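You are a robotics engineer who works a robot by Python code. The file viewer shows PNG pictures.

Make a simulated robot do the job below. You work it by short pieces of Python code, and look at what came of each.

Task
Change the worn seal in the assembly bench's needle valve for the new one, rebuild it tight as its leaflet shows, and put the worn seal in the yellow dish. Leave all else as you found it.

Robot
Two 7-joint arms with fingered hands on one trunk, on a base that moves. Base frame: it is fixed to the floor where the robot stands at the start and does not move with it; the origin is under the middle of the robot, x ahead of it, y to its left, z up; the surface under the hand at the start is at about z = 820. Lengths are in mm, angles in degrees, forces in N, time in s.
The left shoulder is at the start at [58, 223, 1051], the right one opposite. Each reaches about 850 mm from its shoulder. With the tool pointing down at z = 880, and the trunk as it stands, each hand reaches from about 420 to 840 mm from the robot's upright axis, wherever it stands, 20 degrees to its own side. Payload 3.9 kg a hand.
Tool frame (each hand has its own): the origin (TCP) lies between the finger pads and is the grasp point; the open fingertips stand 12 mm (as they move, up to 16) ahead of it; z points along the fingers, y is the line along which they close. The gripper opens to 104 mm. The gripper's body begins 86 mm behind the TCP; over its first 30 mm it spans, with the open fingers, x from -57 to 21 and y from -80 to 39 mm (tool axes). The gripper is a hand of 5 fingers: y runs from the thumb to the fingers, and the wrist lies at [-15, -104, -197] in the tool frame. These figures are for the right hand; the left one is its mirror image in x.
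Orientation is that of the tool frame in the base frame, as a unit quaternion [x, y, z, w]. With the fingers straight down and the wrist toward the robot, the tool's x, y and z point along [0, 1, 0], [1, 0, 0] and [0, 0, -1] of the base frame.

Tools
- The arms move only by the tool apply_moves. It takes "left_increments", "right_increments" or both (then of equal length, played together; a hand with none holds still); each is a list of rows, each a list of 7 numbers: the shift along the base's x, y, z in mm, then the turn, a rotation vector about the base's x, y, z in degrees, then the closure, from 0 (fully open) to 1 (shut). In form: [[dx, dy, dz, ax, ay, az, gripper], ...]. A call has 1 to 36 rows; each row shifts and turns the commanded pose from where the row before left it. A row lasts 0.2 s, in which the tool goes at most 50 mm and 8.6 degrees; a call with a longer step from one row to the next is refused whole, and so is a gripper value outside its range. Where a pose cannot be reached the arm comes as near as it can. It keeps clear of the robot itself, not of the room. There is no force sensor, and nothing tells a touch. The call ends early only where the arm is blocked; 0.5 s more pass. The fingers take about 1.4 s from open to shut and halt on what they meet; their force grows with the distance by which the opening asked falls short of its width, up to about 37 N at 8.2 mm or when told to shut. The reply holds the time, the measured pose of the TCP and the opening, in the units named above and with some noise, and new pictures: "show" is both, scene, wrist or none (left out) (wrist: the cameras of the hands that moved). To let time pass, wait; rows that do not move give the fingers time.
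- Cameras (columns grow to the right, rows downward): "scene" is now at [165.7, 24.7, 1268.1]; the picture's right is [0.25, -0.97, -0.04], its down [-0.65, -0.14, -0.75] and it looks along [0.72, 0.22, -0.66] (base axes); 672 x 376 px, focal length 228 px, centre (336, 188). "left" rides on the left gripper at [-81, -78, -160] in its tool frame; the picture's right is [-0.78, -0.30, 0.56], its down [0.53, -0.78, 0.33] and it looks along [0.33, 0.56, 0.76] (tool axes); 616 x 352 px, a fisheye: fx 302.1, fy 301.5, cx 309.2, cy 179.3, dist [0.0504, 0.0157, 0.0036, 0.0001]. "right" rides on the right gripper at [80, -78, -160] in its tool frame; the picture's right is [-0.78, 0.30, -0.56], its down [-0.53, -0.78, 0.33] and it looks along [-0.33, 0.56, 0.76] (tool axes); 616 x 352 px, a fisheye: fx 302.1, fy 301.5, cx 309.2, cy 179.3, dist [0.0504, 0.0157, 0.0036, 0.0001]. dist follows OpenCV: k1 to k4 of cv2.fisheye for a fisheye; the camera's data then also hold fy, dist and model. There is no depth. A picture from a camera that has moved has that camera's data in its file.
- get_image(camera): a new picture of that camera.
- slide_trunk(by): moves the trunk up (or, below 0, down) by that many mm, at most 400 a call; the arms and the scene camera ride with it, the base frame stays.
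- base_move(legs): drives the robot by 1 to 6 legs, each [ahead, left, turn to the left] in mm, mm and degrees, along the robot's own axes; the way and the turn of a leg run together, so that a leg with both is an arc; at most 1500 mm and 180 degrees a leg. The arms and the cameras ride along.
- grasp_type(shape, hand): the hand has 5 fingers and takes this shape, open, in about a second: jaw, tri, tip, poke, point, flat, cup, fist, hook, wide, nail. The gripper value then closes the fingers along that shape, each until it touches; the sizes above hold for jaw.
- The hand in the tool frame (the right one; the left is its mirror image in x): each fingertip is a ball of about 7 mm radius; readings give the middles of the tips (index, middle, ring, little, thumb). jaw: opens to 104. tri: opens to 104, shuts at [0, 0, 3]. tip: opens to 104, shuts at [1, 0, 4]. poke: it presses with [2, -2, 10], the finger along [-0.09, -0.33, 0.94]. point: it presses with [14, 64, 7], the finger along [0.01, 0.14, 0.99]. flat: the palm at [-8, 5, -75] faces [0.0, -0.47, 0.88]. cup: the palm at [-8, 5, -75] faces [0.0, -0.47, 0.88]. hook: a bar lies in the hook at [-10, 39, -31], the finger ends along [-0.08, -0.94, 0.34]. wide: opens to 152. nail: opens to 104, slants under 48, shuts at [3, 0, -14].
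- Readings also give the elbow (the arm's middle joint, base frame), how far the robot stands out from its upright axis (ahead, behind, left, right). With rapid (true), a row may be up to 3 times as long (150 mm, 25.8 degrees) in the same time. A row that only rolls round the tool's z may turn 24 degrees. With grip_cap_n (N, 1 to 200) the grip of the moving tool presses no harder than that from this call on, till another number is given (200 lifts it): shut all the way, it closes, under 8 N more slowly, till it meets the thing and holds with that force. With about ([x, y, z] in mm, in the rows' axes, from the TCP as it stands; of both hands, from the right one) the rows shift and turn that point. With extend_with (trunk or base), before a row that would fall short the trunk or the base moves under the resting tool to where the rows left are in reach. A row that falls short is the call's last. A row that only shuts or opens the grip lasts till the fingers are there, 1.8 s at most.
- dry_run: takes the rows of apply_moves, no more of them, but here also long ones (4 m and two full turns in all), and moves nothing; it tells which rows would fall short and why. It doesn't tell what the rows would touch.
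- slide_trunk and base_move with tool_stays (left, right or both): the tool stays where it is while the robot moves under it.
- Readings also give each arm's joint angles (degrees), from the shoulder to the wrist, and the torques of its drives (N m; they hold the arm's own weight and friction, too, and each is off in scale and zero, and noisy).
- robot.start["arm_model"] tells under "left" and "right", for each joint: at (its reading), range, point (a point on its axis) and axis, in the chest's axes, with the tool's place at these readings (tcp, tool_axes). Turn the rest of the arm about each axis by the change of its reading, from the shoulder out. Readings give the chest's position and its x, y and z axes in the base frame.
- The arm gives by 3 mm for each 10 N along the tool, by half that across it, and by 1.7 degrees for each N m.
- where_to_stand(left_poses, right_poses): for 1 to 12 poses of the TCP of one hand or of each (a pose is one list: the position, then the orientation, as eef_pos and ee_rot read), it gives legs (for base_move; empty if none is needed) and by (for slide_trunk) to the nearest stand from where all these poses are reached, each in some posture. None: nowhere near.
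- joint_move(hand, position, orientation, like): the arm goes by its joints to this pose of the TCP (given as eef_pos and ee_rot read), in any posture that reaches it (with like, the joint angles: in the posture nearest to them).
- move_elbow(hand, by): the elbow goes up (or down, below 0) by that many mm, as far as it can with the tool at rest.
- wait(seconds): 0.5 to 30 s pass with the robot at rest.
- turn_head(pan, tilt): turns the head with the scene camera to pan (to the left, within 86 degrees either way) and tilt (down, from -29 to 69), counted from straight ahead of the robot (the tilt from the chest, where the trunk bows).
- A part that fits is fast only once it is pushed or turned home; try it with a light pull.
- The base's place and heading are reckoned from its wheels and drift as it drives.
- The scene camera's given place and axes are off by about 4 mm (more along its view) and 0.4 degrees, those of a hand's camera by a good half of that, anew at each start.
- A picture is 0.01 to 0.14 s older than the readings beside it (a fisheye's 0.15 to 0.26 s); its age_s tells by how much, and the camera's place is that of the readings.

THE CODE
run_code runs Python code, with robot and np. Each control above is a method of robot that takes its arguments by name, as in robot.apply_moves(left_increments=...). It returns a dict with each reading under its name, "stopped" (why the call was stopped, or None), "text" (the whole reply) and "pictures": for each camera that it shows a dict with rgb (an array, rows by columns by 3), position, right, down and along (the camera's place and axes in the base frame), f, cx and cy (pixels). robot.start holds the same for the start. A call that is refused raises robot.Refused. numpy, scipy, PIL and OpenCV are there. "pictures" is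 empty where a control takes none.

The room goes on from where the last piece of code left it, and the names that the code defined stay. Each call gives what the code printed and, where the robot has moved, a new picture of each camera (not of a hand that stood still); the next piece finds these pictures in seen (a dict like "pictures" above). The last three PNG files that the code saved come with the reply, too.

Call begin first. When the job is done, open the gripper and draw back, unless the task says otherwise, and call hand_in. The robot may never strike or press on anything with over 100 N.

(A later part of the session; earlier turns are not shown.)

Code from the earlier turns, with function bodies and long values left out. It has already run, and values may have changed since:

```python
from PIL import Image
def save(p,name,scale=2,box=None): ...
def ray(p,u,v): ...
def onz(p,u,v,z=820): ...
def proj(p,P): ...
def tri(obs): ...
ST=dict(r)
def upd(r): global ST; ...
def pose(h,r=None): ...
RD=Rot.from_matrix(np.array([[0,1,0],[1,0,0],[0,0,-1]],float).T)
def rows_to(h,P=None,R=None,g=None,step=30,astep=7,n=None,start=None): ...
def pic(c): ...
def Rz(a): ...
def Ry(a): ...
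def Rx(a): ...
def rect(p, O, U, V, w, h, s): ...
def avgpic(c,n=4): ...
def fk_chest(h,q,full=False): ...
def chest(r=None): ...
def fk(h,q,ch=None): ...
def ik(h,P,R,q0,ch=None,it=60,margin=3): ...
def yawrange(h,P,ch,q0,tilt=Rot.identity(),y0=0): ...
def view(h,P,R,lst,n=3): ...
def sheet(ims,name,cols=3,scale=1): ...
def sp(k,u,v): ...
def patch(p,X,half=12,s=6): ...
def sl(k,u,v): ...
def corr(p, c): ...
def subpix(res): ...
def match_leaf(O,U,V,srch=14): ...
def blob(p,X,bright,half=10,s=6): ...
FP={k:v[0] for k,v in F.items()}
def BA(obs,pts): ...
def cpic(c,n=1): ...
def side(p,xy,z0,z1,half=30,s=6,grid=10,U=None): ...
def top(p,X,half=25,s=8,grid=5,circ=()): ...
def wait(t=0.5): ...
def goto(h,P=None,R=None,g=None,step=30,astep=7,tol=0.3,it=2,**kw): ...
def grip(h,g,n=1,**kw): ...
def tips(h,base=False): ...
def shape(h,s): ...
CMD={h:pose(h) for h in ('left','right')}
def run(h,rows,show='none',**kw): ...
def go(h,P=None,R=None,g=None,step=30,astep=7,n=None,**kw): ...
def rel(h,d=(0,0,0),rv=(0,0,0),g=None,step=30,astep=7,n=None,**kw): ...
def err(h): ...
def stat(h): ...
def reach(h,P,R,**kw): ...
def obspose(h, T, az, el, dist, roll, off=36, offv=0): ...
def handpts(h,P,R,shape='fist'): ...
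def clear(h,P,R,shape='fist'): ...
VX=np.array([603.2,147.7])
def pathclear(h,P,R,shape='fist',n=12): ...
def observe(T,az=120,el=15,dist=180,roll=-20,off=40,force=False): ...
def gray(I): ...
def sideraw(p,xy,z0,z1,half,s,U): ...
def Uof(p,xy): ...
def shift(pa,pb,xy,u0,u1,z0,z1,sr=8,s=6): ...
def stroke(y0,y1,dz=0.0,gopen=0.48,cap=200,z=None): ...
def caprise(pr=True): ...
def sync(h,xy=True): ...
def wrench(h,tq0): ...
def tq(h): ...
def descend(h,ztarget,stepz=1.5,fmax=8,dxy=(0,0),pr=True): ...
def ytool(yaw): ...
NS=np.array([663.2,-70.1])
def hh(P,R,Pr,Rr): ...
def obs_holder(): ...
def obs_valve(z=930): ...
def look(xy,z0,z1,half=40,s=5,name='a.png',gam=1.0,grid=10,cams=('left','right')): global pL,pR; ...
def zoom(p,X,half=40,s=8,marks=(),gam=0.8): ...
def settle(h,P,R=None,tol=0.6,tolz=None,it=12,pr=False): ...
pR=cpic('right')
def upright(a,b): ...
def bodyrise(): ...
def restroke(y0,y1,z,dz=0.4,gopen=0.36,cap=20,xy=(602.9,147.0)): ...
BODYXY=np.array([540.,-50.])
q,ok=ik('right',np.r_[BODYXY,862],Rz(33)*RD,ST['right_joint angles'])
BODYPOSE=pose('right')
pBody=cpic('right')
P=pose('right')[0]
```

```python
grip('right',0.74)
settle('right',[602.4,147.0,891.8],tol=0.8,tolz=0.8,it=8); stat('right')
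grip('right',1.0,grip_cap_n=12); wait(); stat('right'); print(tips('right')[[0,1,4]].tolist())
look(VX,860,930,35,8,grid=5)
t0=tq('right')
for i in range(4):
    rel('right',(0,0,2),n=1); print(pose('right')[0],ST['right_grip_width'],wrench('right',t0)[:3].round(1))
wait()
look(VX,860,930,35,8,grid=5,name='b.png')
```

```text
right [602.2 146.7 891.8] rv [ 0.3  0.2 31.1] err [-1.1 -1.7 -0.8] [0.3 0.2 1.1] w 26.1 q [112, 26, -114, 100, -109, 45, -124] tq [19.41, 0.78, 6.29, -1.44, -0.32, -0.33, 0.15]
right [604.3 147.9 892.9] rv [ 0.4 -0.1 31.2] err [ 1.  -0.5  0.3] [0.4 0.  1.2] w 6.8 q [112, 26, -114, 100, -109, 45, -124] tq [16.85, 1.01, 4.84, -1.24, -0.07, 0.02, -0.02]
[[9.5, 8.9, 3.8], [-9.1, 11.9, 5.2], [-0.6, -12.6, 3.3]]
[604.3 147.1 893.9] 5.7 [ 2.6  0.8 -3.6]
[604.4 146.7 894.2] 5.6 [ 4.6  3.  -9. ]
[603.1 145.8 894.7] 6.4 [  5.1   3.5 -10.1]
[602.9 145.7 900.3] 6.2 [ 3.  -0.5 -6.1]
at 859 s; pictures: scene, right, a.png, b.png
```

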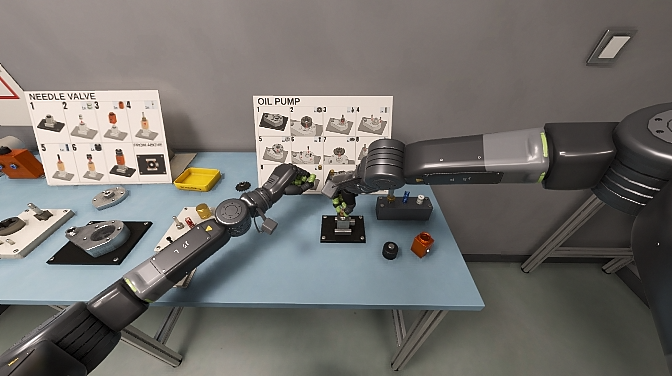

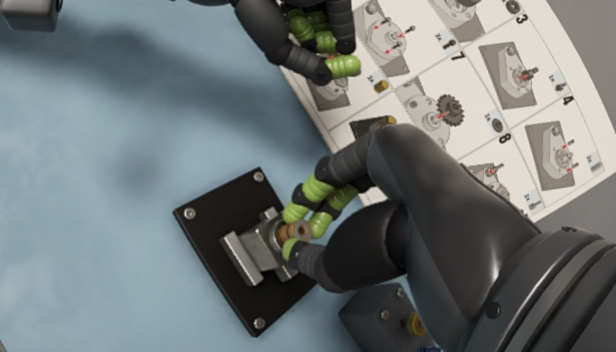

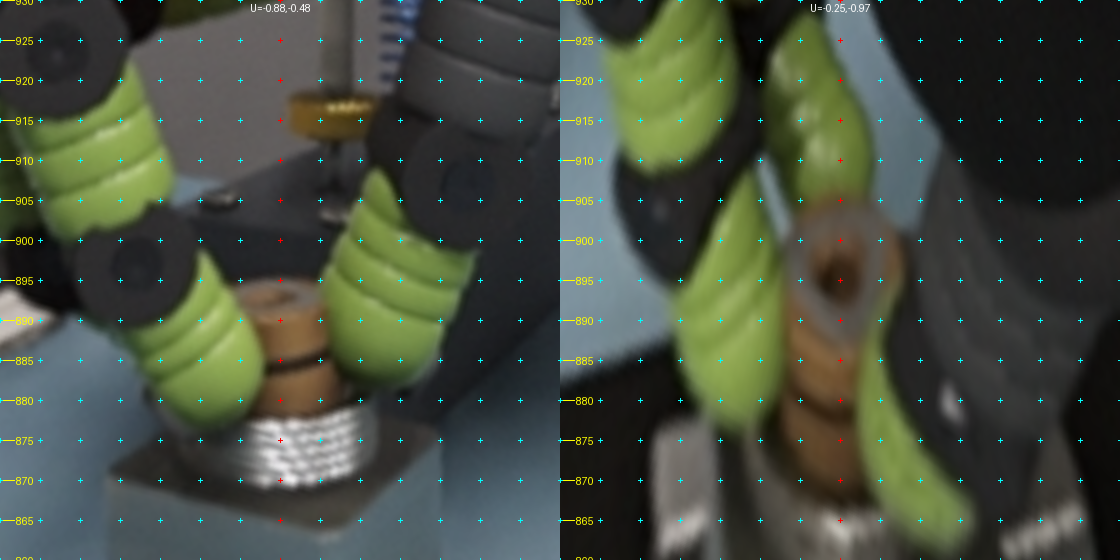

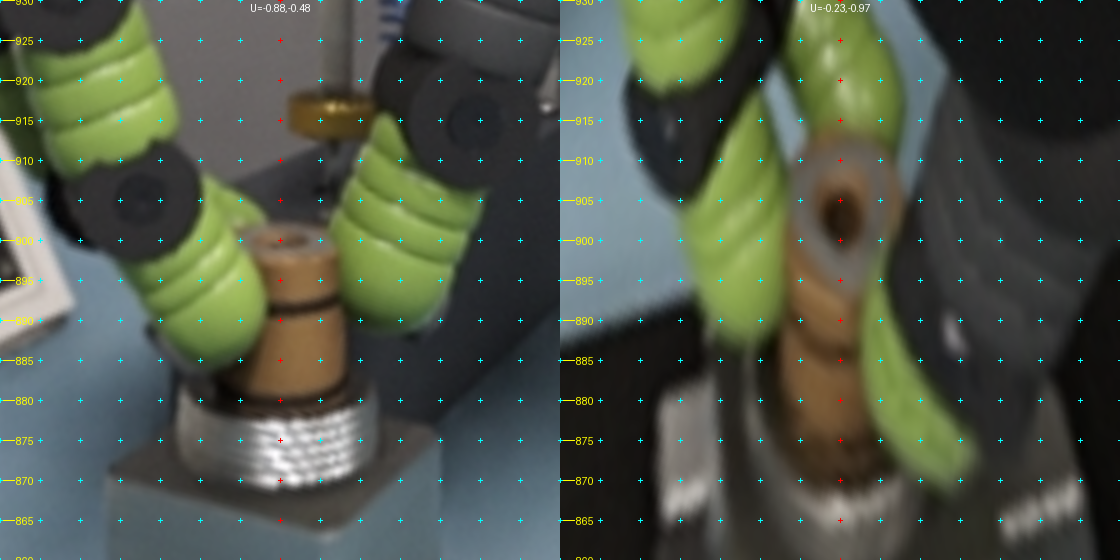

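```python
rel('right',(0,0,20),step=3); wait(); stat('right')
look(VX,860,940,35,8,grid=5,name='a.png')
WXY=np.array([505.,115.])
print(reach('right',np.r_[WXY,840],Rz(30)*RD))
```

```text
right [601.3 145.5 921. ] rv [ 0.3  0.2 31.1] err [-2.  -2.9  0.4] [0.3 0.2 1.1] w 6.1 q [115, 27, -113, 100, -105, 47, -126] tq [19.02, 0.66, 6.53, -1.57, -0.32, -0.41, 0.16]
(True, 'every row is in reach\nright fingertips at the last pose, as now bent (base frame): [[507.0, 125.0, 836.0], [516.0, 110.0, 837.0], [513.0, 90.0, 906.0], [518.0, 78.0, 910.0], [494.0, 106.0, 837.0]]')
at 861 s; pictures: scene, right, a.png
```

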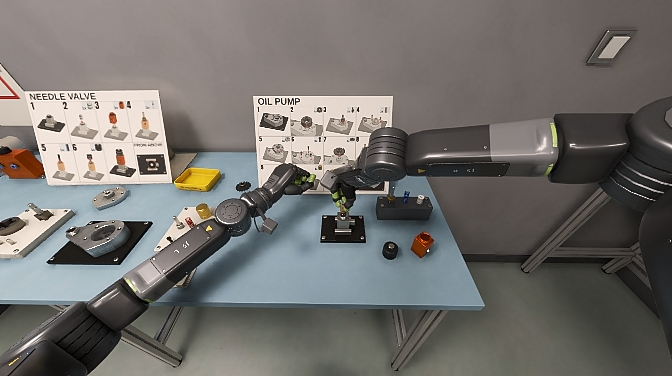

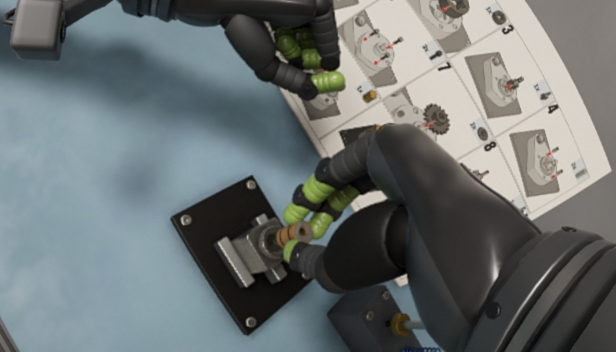

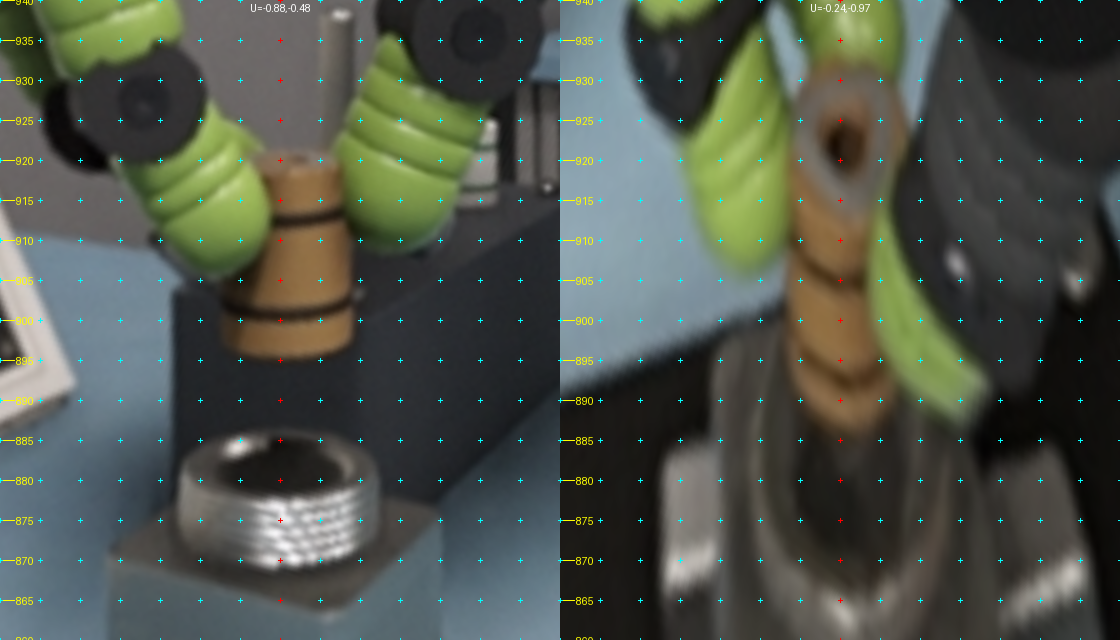

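```python
go('right',np.r_[WXY,925],step=15); go('right',np.r_[WXY,852],step=12); wait(); sync('right'); stat('right')
descend('right',838.5,stepz=1.5,fmax=3.5)
rel('right',(0,0,1),n=1); wait(); WPOSE=pose('right'); print(WPOSE[0])
grip('right',0.7); wait(); rel('right',(0,0,40),step=6); wait(); pW=cpic('right')
Image.fromarray(top(pW,np.r_[WPOSE[0][:2],842],25,8)).save('b.png')
```

```text
right [505.7 113.  851.3] rv [-0.2  0.2 31. ] err [0. 0. 0.] [-0.2  0.1  1. ] w 5.6 q [109, 35, -117, 123, -129, 52, -105] tq [16.27, -0.08, 6.15, -0.42, -0.47, -0.2, 0.16]
[505.7 113.  851.3] err [0.  0.  1.5] F [ 0.5  0.6 -0.2]
[503.6 113.1 849.8] err [-2.1  0.1  1.5] F [0.2 0.4 0.1]
[503.6 113.  847.9] err [-2.1  0.   1.1] F [-0.2 -0.4  1.6]
[503.9 113.1 846.4] err [-1.8  0.1  1.1] F [-0.6 -0.4  1.3]
[503.3 113.6 845.7] err [-2.4  0.6  1.9] F [ 0.2  0.2 -0.1]
[502.9 113.6 843.2] err [-2.8  0.6  0.9] F [ 0.8  0.4 -0.4]
[505.5 112.6 843.1] err [-0.2 -0.4  2.3] F [ 0.  -0.   0.8]
[503.6 113.9 839.9] err [-2.1  0.9  0.6] F [-0.9 -0.8  3.8]
contact
[503.4 113.9 840. ]
at 875 s; pictures: scene, right, b.png
```

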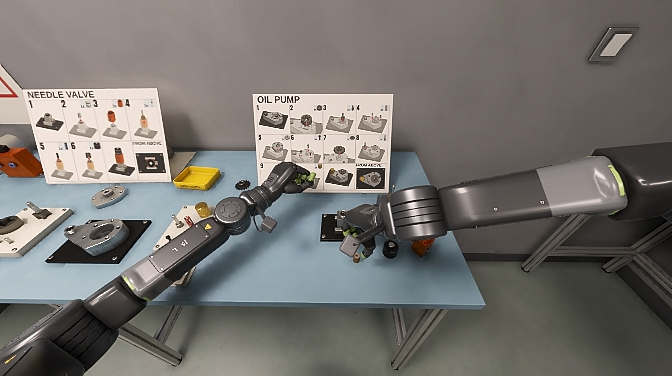

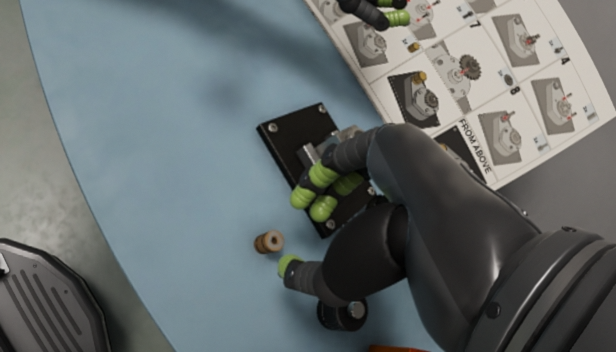

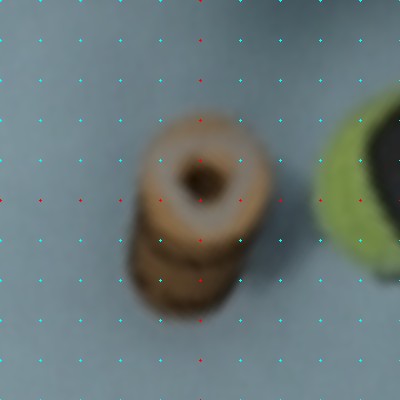

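```python
def xtool(yaw): return np.array([-np.sin(np.radians(yaw)),np.cos(np.radians(yaw))])
go('right',np.r_[WXY,985],step=25)
go('right',np.r_[NS,985],Rz(10)*RD,step=25); print(reach('right',np.r_[NS,890],Rz(10)*RD)[0])
go('right',np.r_[NS,910],step=12); wait(); sync('right'); stat('right')
pR=cpic('right')
b=blob(pR,np.r_[NS,891.4],False); ap=onz(pR,*b[0],891.4); print(ap,b[1])
sheet([top(pR,np.r_[NS,891.4],25,10)],'a.png',cols=1)
```

```text
True
right [663.  -70.5 912.2] rv [ 0.1  0.1 10.9] err [0. 0. 0.] [0.1 0.1 0.9] w 30.3 q [114, 49, -117, 95, -104, 47, -135] tq [18.81, -2.16, 6.58, -1.06, -0.29, -0.47, 0.06]
[664.76 -71.28 891.4 ] 2.4230247650064087
at 882 s; pictures: scene, right, a.png
```

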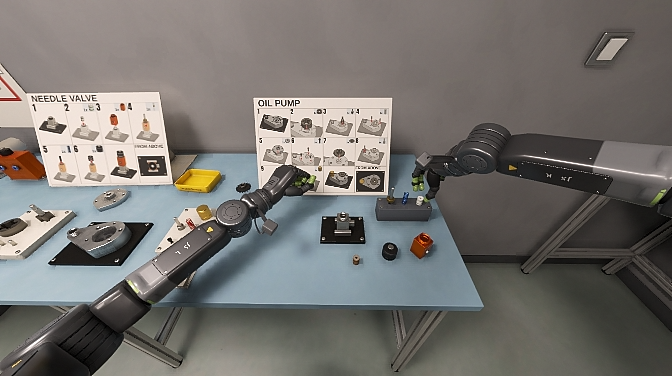

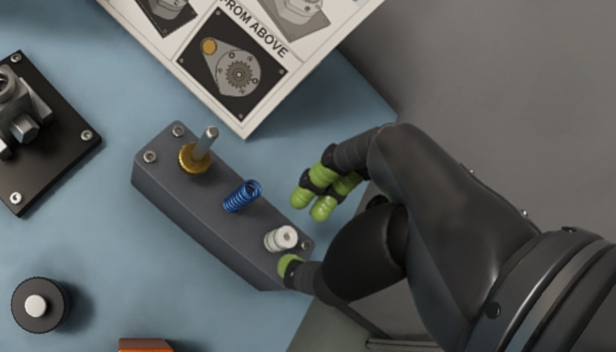

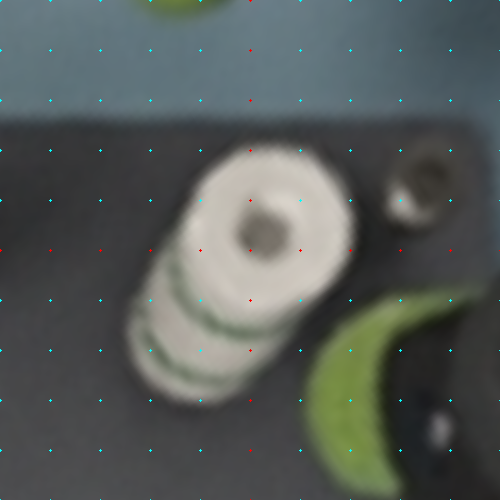

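```python
grip('right',0.73)
settle('right',[662.4,-70.2,891.3],tol=0.7,tolz=0.8,it=8); stat('right')
pR=cpic('right'); P=pose('right')[0]; ims=[zoom(pR,P,45,6)]
grip('right',1.0,grip_cap_n=10); wait(); stat('right'); print(tips('right')[[0,1,4]].tolist())
pR=cpic('right'); P=pose('right')[0]; ims.append(zoom(pR,P,45,6))
t0=tq('right')
for i in range(5):
    rel('right',(0,0,3),n=1); print(pose('right')[0],ST['right_grip_width'],wrench('right',t0)[:3].round(1))
rel('right',(0,0,15),step=4); wait()
pR=cpic('right'); P=pose('right')[0]; ims.append(zoom(pR,P,45,6)); sheet(ims,'a.png')
```

```text
right [661.9 -70.3 890.7] rv [ 0.1  0.1 10.9] err [-0.2  0.  -0.4] [0.1 0.1 0.9] w 28.0 q [112, 49, -117, 95, -107, 46, -133] tq [18.26, -1.38, 6.78, -1.2, -0.32, -0.43, 0.04]
right [662.1 -70.1 889.8] rv [ 0.2  0.  10.9] err [-0.   0.2 -1.3] [0.2 0.  0.9] w 7.0 q [112, 49, -117, 95, -107, 46, -133] tq [17.74, -0.86, 5.78, -0.36, 0.02, -0.12, 0.09]
[[7.2, 9.7, 4.0], [-8.6, 10.4, 4.5], [-0.3, -11.7, 3.3]]
[661.6 -70.6 892.4] 7.0 [ 1.4  0.4 -1.5]
[661.5 -70.2 895.3] 6.7 [ 0.2 -0.  -1.1]
[659.9 -70.  899.4] 7.3 [-2.7 -0.5  1.2]
[659.9 -69.9 901.4] 7.7 [-1.7  0.1 -2. ]
[661.1 -68.8 905.1] 7.8 [-1.8 -0.4 -0.7]
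at 892 s; pictures: scene, right, a.png
```

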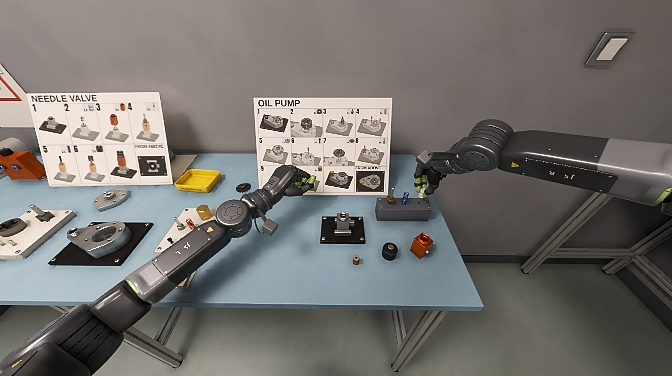

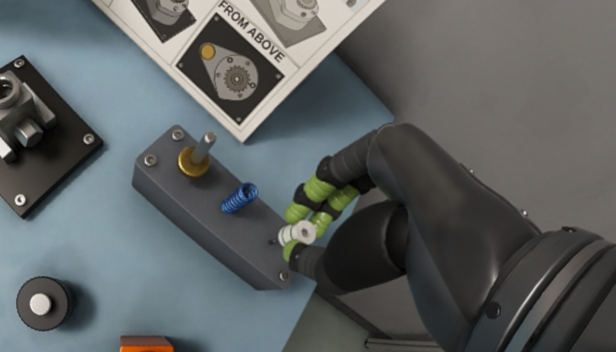

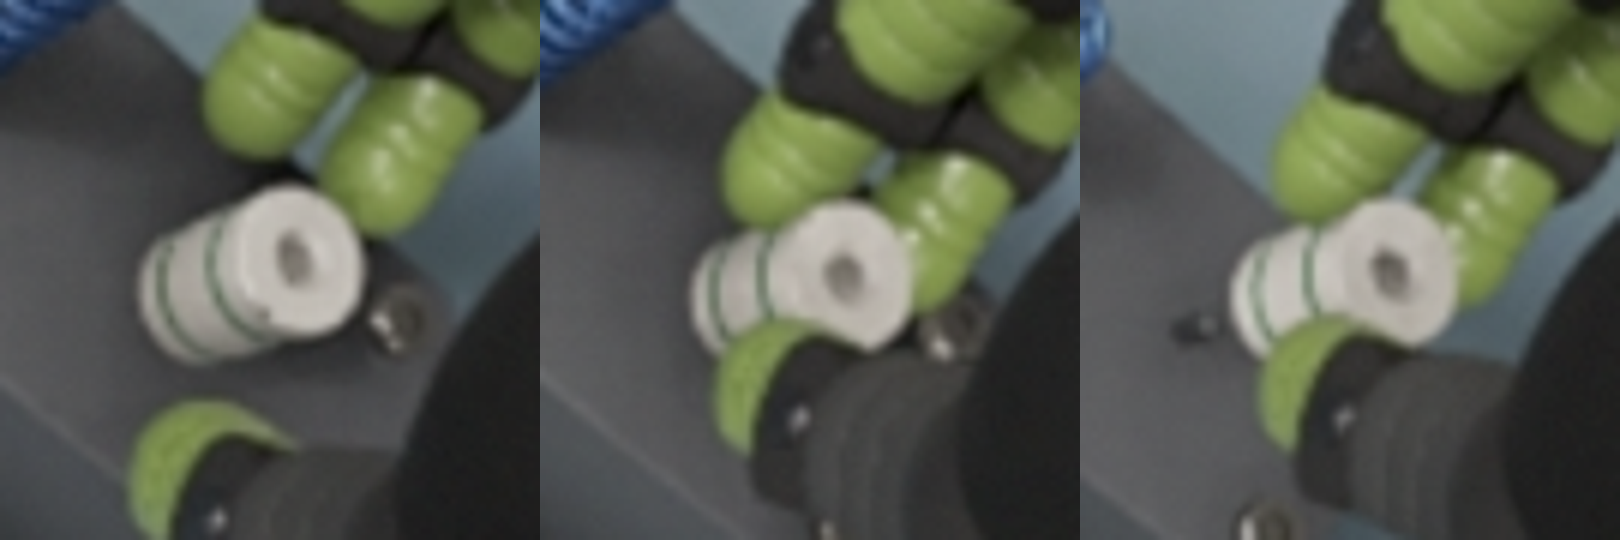

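```python
go('right',np.r_[CMD['right'][0][:2],975],step=15)
go('right',[603,146.8,975],Rz(35)*RD,step=20); go('right',[603,146.8,915],step=12); wait(); sync('right')
settle('right',[603,146.8,906],tol=0.7,tolz=1.0,it=6); stat('right')
look(VX,865,920,25,12,grid=5)
```

```text
right [603.  146.3 906.8] rv [-0.1  0.1 35.7] err [ 0.3 -0.7  1.2] [-0.1  0.1  0.7] w 8.0 q [113, 27, -113, 100, -104, 45, -133] tq [18.99, 0.05, 6.78, -1.29, -0.31, -0.39, 0.09]
at 901 s; pictures: scene, right, a.png
```

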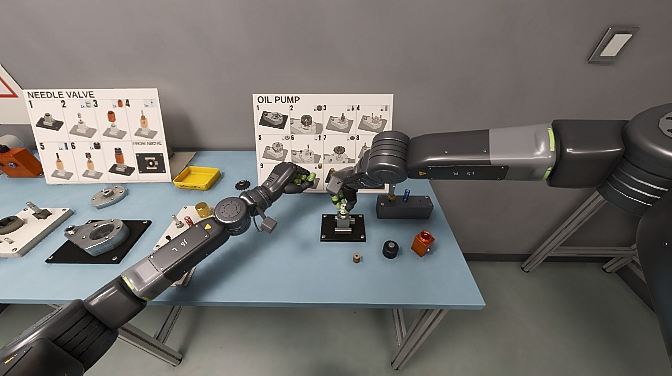

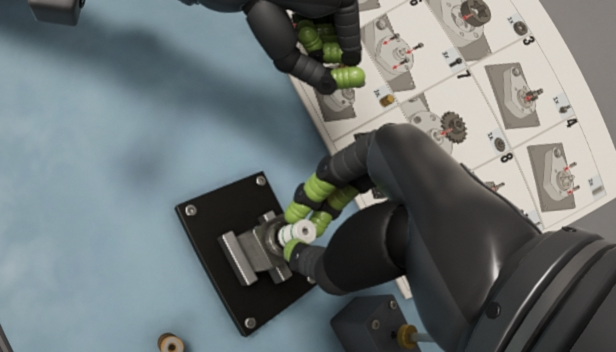

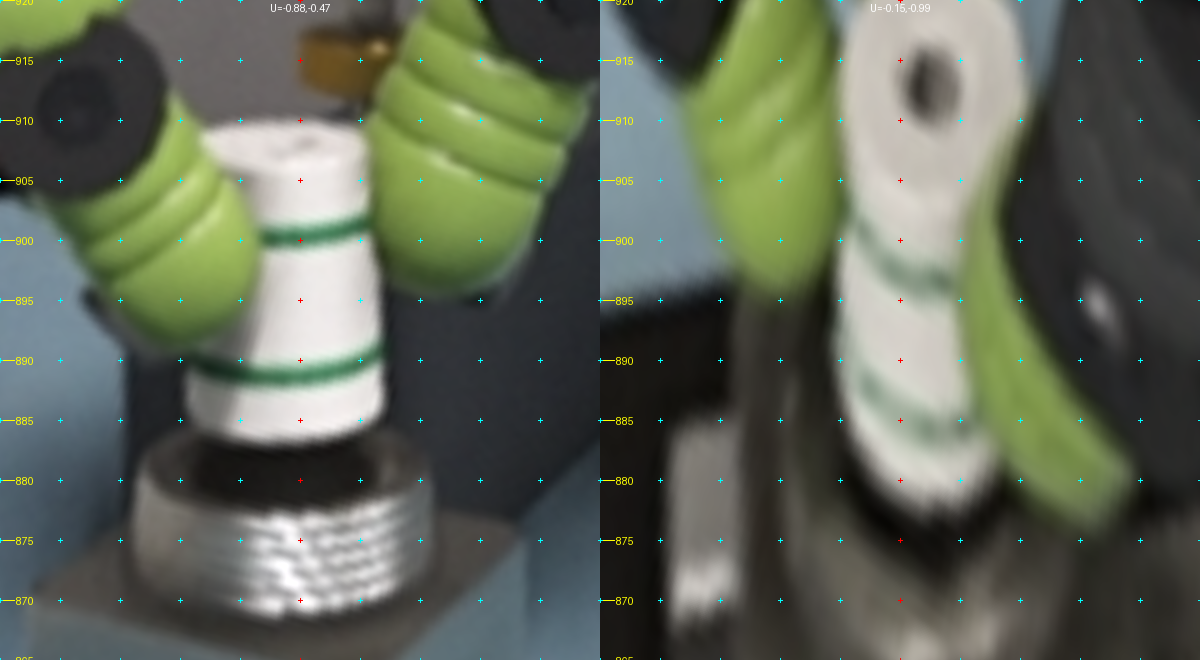

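```python
descend('right',890,stepz=1.5,fmax=7); wait(); stat('right')
look(VX,865,920,25,12,grid=5)
```

```text
[604.4 146.4 905.7] err [ 1.7 -0.6  1.6] F [-0.5  0.4 -0.1]
[603.3 145.9 903.2] err [ 0.6 -1.1  0.6] F [-0.5 -0.6  0.6]
[602.6 148.3 902.9] err [-0.1  1.3  1.8] F [-0.3 -0.1  0.1]
[603.4 146.5 900.5] err [ 0.7 -0.5  0.9] F [-1.2 -0.4  1. ]
[603.8 146.8 900.2] err [ 1.1 -0.2  2.1] F [-1.4 -0.7  1.2]
[604.1 146.2 897.6] err [ 1.4 -0.8  1. ] F [-1.  -0.6  0.8]
[603.  147.3 895.2] err [0.3 0.3 0.1] F [-0.8  0.1 -0.2]
[601.9 145.9 895.2] err [-0.8 -1.1  1.6] F [-0.7 -0.5  1.6]
[601.9 146.  895.1] err [-0.8 -1.   3. ] F [-0.1  0.3  1.4]
[603.2 147.2 893.8] err [0.5 0.2 3.2] F [ 0.6 -0.3  5.5]
[603.3 147.2 893.7] err [0.6 0.2 4.6] F [ 0.3 -1.   8.1]
contact
right [603.3 147.2 893.6] rv [-0.1 -0.2 35.7] err [0.6 0.2 4.5] [-0.  -0.3  0.7] w 8.7 q [112, 27, -113, 100, -107, 44, -131] tq [14.78, 0.41, 3.27, -0.09, 0.3, 0.11, 0.03]
at 907 s; pictures: scene, right, a.png
```

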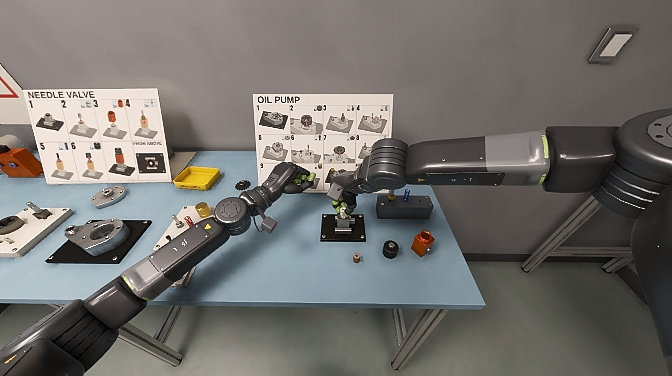

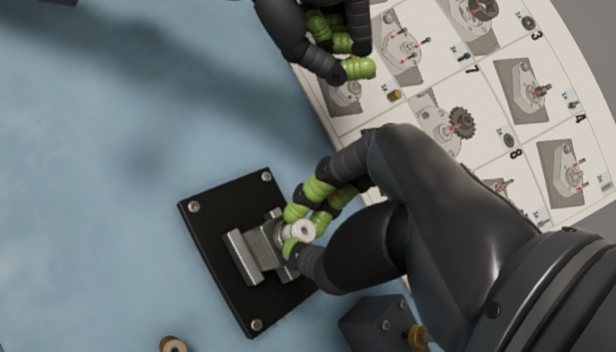

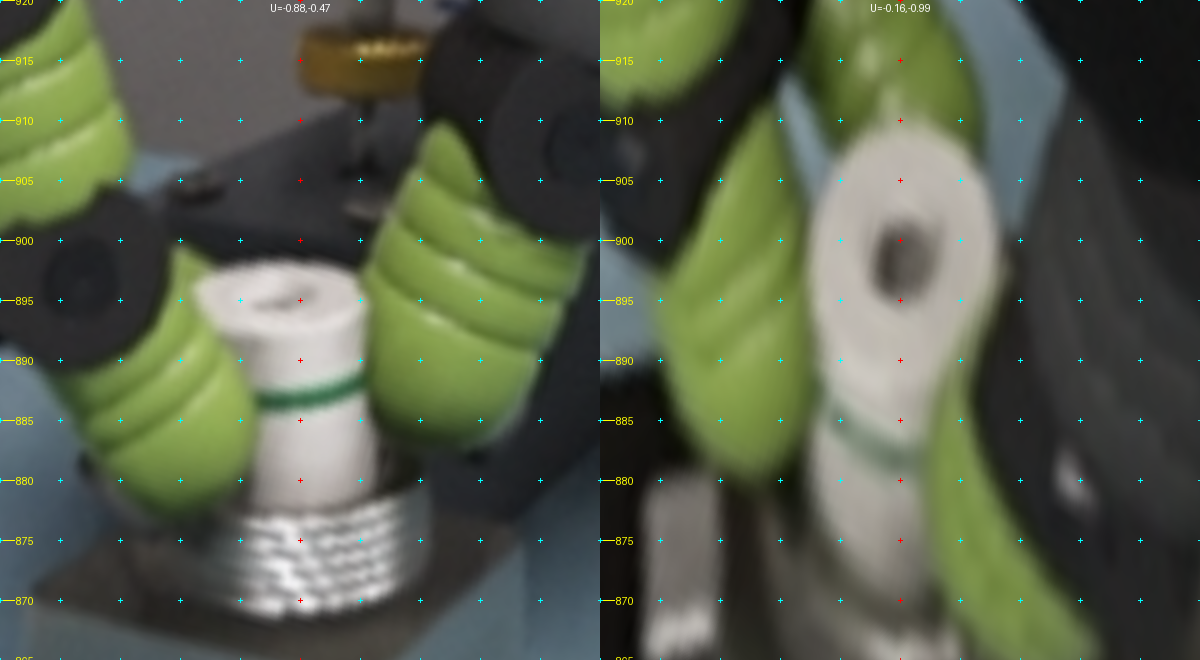

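```python
rel('right',(0,0,2.5),n=1); grip('right',0.7); wait(); rel('right',(0,0,20),step=5); wait(); sync('right')
look(VX,865,920,25,12,grid=5,name='a.png')
go('right',[603,146.8,985],Rz(10)*RD,step=15); shape('right','poke'); print(tips('right').tolist())
Rp=Rz(20)*RD
off=Rp.apply([2,-2,10]); print(off)
go('right',np.array([603,146.8,915])-off,Rp,step=12); wait(); sync('right')
settle('right',np.array([603,146.8,901])-off,tol=0.8,tolz=1.5,it=5); stat('right'); print(tips('right',True))
look(VX,865,920,25,12,grid=5,name='b.png')
```

```text
[[3.1, -5.4, 0.9], [-8.8, -3.3, -44.1], [-24.8, -7.5, -48.9], [-39.1, -8.8, -54.9], [14.9, 4.3, -35.6]]
[ -2.56   1.2  -10.  ]
settle left [-0.24 -0.9   0.6 ]
right [605.8 146.5 910.4] rv [-0.2  0.2 20.7] err [-1.7  2.3 -1.1] [-0.3  0.2  0.7] w 0.2 q [115, 24, -114, 100, -111, 53, -112] tq [19.38, 0.84, 6.17, -1.57, -0.4, -0.25, 0.1]
[[604.86 149.23 906.99]
 [605.43 136.81 957.35]
 [608.4  120.85 965.22]
 [611.95 108.1  970.77]
 [600.74 151.69 950.89]]
at 922 s; pictures: scene, right, a.png, b.png
```

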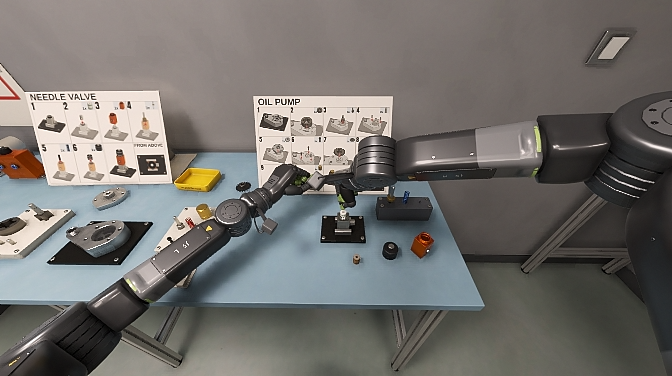

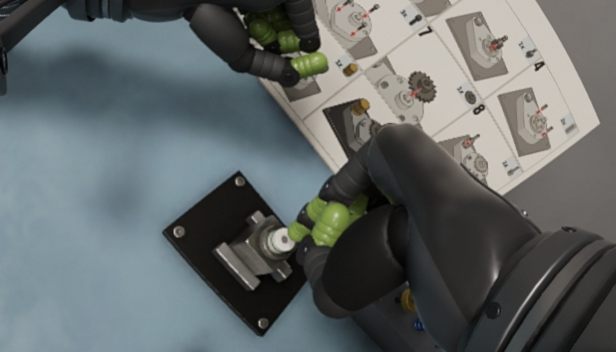

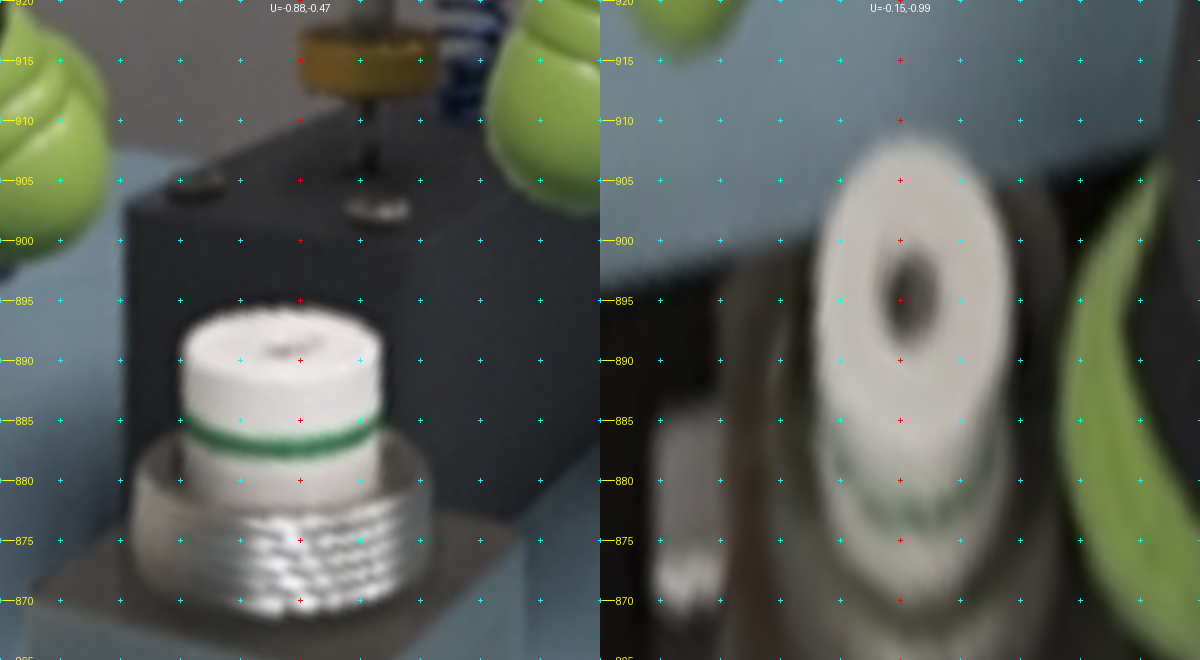

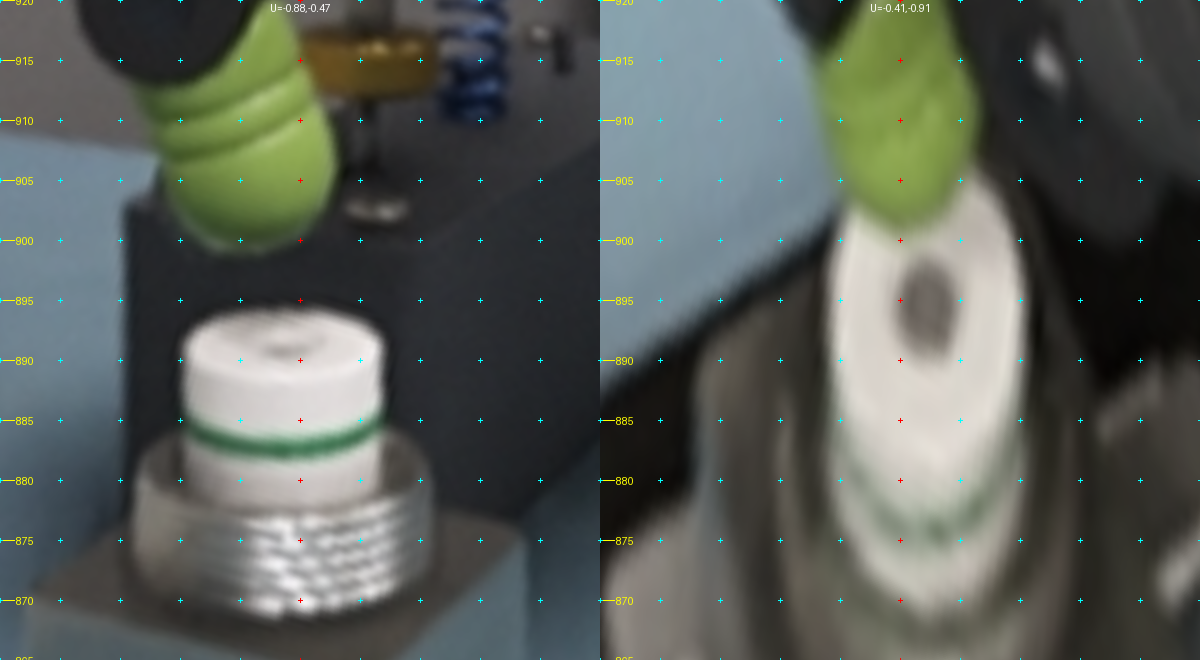

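```python
rel('right',(-1.8,-1.6,-3),n=2); wait()
descend('right',895,stepz=1.5,fmax=13); wait(); stat('right')
look(VX,865,920,25,12,grid=5,name='a.png',cams=('left',))
rel('right',(0,0,25),step=6); wait(); sync('right')
look(VX,865,920,25,12,grid=5,name='b.png')
```

```text
[604.4 143.1 906.3] err [-1.3  0.5 -0.7] F [-1.1 -0.4  0.9]
[603.8 142.5 904.4] err [-1.9 -0.1 -1.1] F [-1.6 -0.4  1. ]
[603.6 144.2 903.9] err [-2.1  1.6 -0.1] F [-0.1  0.3  1.6]
[605.5 144.5 903.3] err [-0.2  1.9  0.8] F [-1.3 -0.8  3.1]
[605.6 144.6 903. ] err [-0.1  2.   2. ] F [-1.8 -2.   7. ]
[605.3 144.5 903.1] err [-0.4  1.9  3.6] F [-0.7 -1.   9.4]
[604.4 144.  903.4] err [-1.3  1.4  5.4] F [-3.  -1.7 12. ]
[604.9 144.2 903.7] err [-0.8  1.6  7.2] F [-5.3 -3.5 18.1]
contact
right [604.5 144.  903.4] rv [ 0.  -0.2 20.8] err [-1.2  1.4  6.9] [ 0.  -0.2  0.8] w 0.2 q [113, 24, -114, 101, -113, 52, -111] tq [12.13, -0.01, 1.08, -0.99, 0.07, 0.06, 0.04]
at 931 s; pictures: scene, right, a.png, b.png
```

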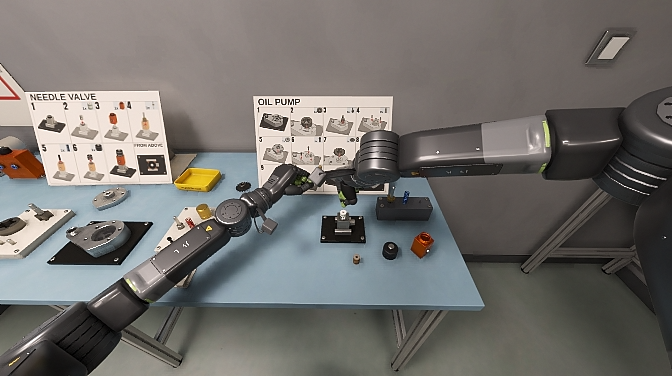

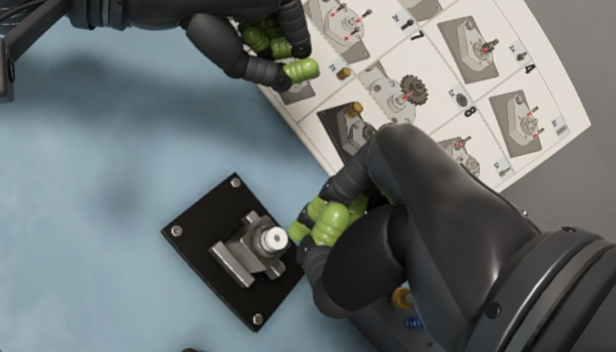

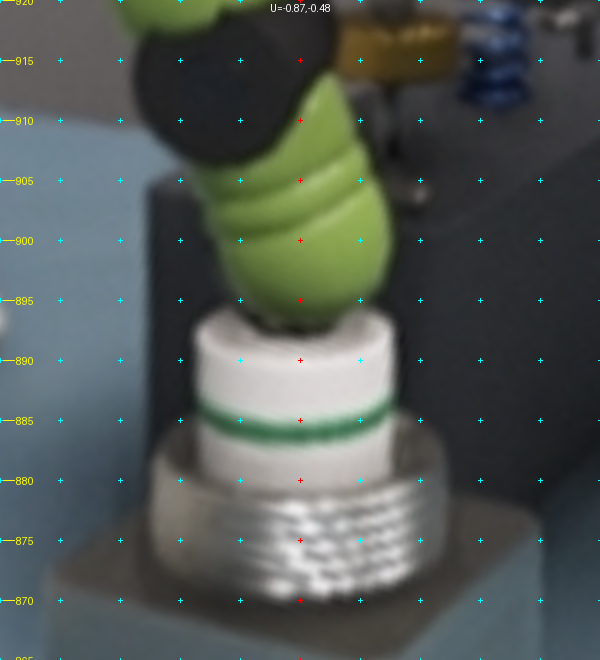

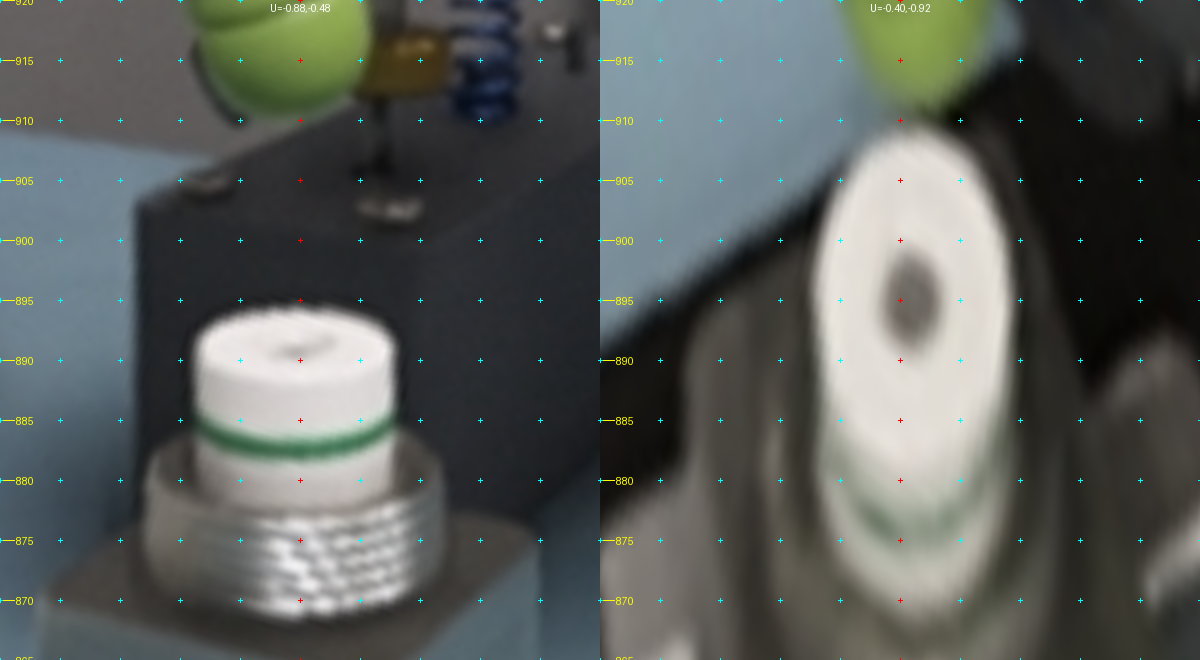

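```python
go('right',[590,100,990],Rz(20)*RD,step=20); shape('right','tri'); grip('right',0.42)
go('right',[538.5,-49,980],Rz(35)*RD,step=25); go('right',[538.5,-49,900],step=15); wait(); sync('right'); stat('right')
pR=cpic('right')
sheet([top(pR,[538.5,-49,872],35,8)],'a.png',cols=1)
```

```text
right [538.5 -48.3 898.4] rv [ 0.1 -0.1 36.2] err [0. 0. 0.] [ 0.1 -0.1  1.2] w 60.2 q [118, 64, -118, 118, -100, 43, -156] tq [13.97, -2.89, 6.77, -0.44, -0.14, -0.53, 0.12]
at 940 s; pictures: scene, right, a.png
```

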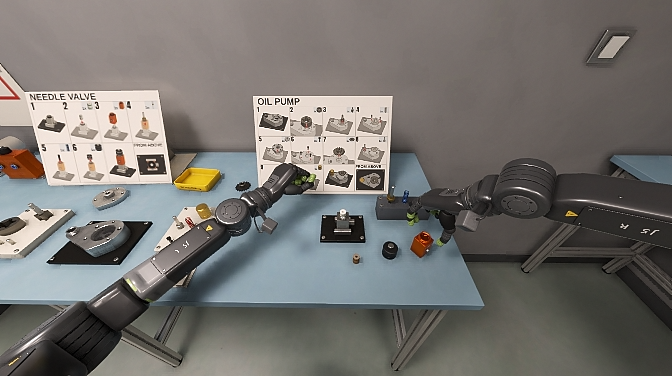

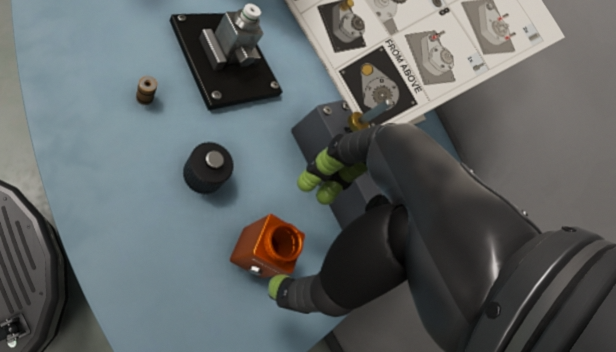

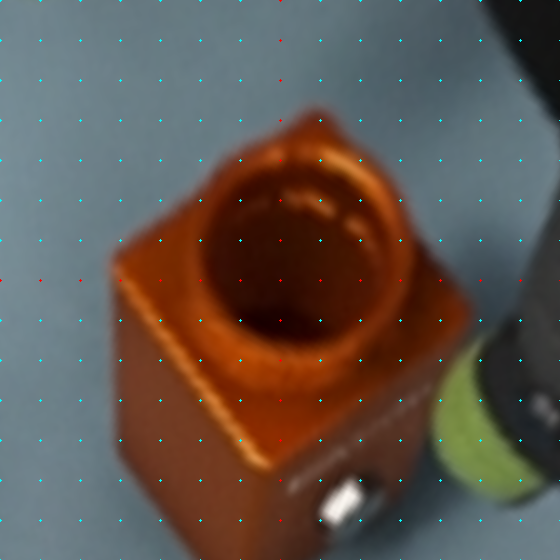

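```python
grip('right',0.52)
settle('right',[535.9,-50.2,864.5],tol=0.8,tolz=1.0,it=6); stat('right')
grip('right',1.0,grip_cap_n=20); wait(); stat('right'); print(tips('right')[[0,1,4]].tolist())
rel('right',(0,0,20),step=5); go('right',np.r_[CMD['right'][0][:2],975],step=15)
go('right',[603,146.8,975],Rz(30)*RD,step=15); go('right',[603,146.8,950],step=8); wait(); sync('right')
settle('right',[603,146.8,943],tol=0.8,tolz=1.2,it=5); stat('right')
look(VX,860,970,30,8,grid=5)
```

```text
settle left [-1.   1.1  0.2]
right [536.9 -51.3 864.3] rv [ 0.1 -0.1 36.1] err [ 1.5 -2.2  2.2] [ 0.1 -0.1  1.1] w 49.8 q [113, 64, -119, 118, -106, 40, -153] tq [13.66, -1.91, 6.61, -0.45, -0.09, -0.51, 0.09]
right [536.9 -51.3 864.1] rv [ 0.2  0.1 36.1] err [ 1.5 -2.2  2. ] [0.2 0.2 1.1] w 27.1 q [113, 64, -119, 118, -106, 40, -153] tq [14.08, -1.99, 6.33, -0.2, -0.1, -0.57, 0.08]
[[8.2, 21.0, 3.5], [-9.3, 21.4, 2.8], [0.1, -23.5, 3.1]]
right [602.5 146.9 943.3] rv [ 0.2  0.1 31.1] err [-0.5  0.1  0.3] [0.2 0.1 1.1] w 26.3 q [117, 27, -112, 100, -102, 49, -128] tq [20.17, 1.07, 7.21, -1.99, -0.4, -0.43, 0.08]
at 960 s; pictures: scene, right, a.png
```

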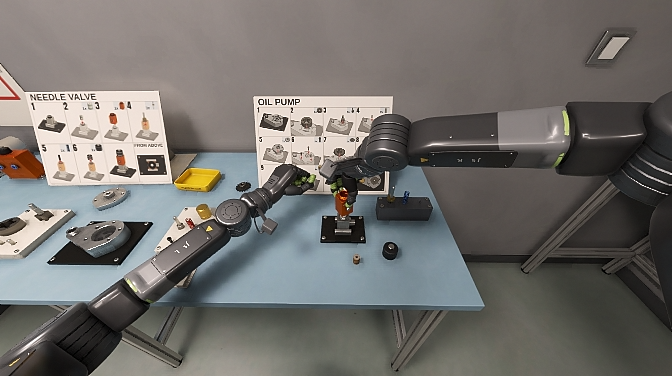

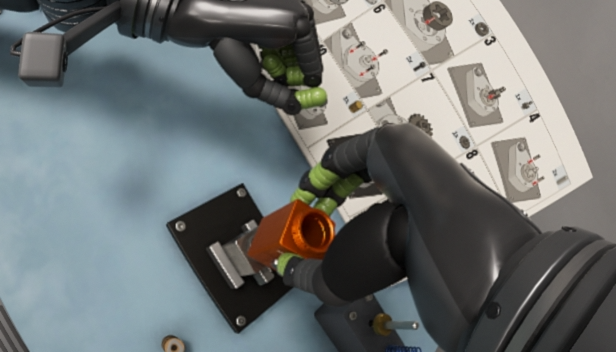

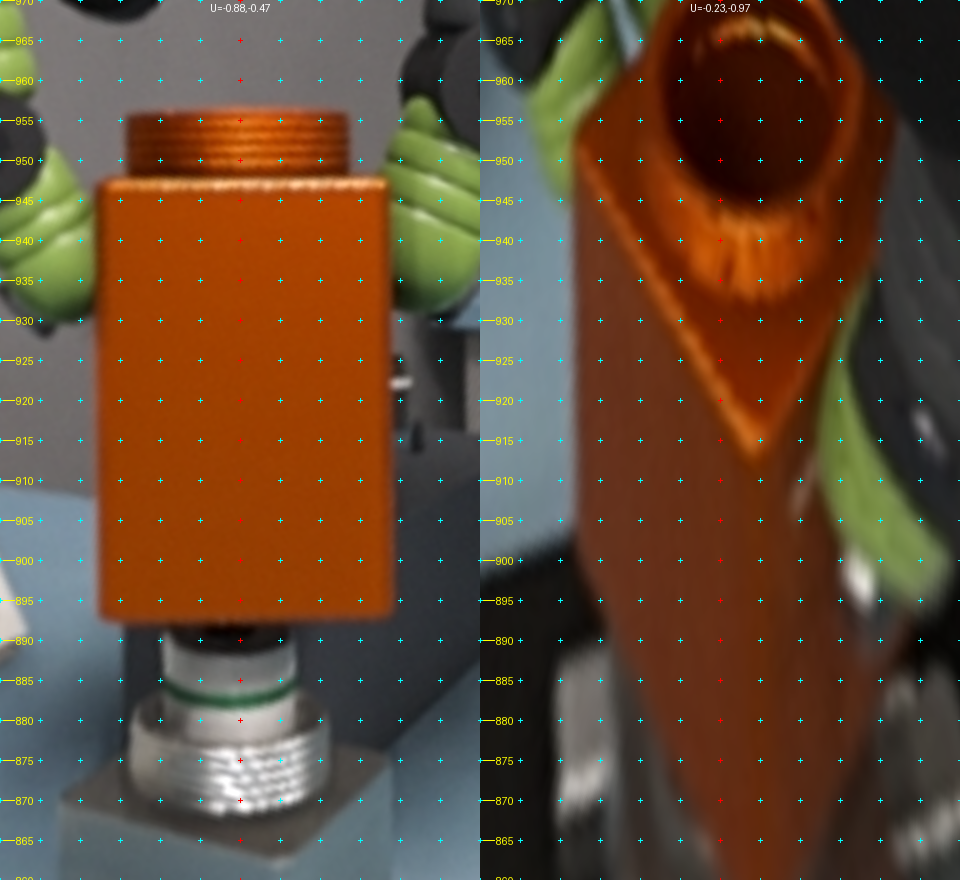

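```python
def localize(p,names=('pFR','pBR','pFL','pBL'),pr=True):
    ds=[]
    for n in names:
        b=blob(p,FP[n],True)
        if b and 3.5<b[1]<5.8:
            d=onz(p,*b[0],FP[n][2])-FP[n]
            if np.linalg.norm(d)<5: ds.append(d)
    if not ds: print('no screws'); return p
    ds=np.array(ds)
    if pr: print('screw offsets',ds[:,:2].round(1).tolist())
    q=dict(p); q['position']=p['position']-ds.mean(0); return q
VC=np.array([602.9,147.7])
q=localize(pR)
sheet([top(q,np.r_[VC,955.5],30,9,circ=(14,11)),top(q,np.r_[VC,946.5],30,9,circ=(24,))],'a.png',cols=2)
# reference: the same measure on the seated body in an early view
```

```text
screw offsets [[1.4, -3.3], [1.4, -3.3], [0.9, -3.4]]
at 960 s; pictures: a.png
```

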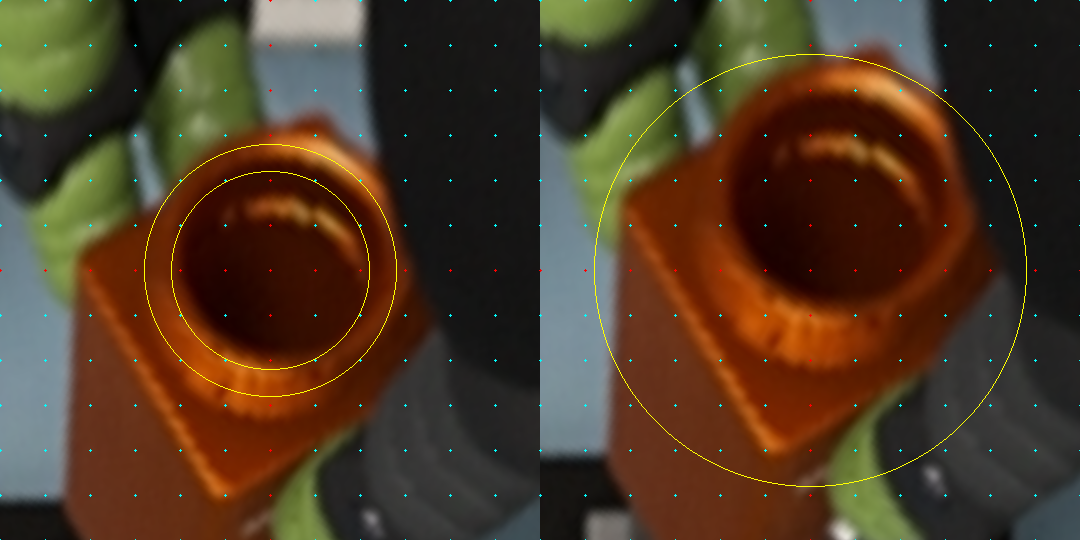

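```python
rel('right',(1.0,0.5,0),rv=(0,0,-29),astep=5); wait(); stat('right')
rel('right',(0,0,-12),step=3); wait(); stat('right')
look(VX,860,970,30,8,grid=5)
q=localize(pR); zt=pose('right')[0][2]+13
sheet([top(q,np.r_[VC,zt],30,9,circ=(14,11)),top(q,np.r_[VC,zt-9],30,9,circ=(24,))],'b.png',cols=2)
```

```text
right [604.3 148.1 944.1] rv [-0.1  0.2  2.3] err [0.3 0.8 1.1] [-0.1  0.2  1.3] w 26.9 q [121, 19, -114, 100, -108, 64, -93] tq [19.68, 2.04, 6.39, -2.38, -0.54, -0.03, 0.12]
right [602.6 148.5 931.7] rv [0.1 0.2 2.3] err [-1.4  1.2  0.7] [0.1 0.2 1.3] w 26.4 q [120, 18, -115, 100, -109, 64, -92] tq [20.15, 1.24, 6.46, -1.77, -0.63, 0.06, 0.19]
screw offsets [[0.6, -0.1], [0.6, -0.8], [0.5, -0.6]]
at 964 s; pictures: scene, right, a.png, b.png
```

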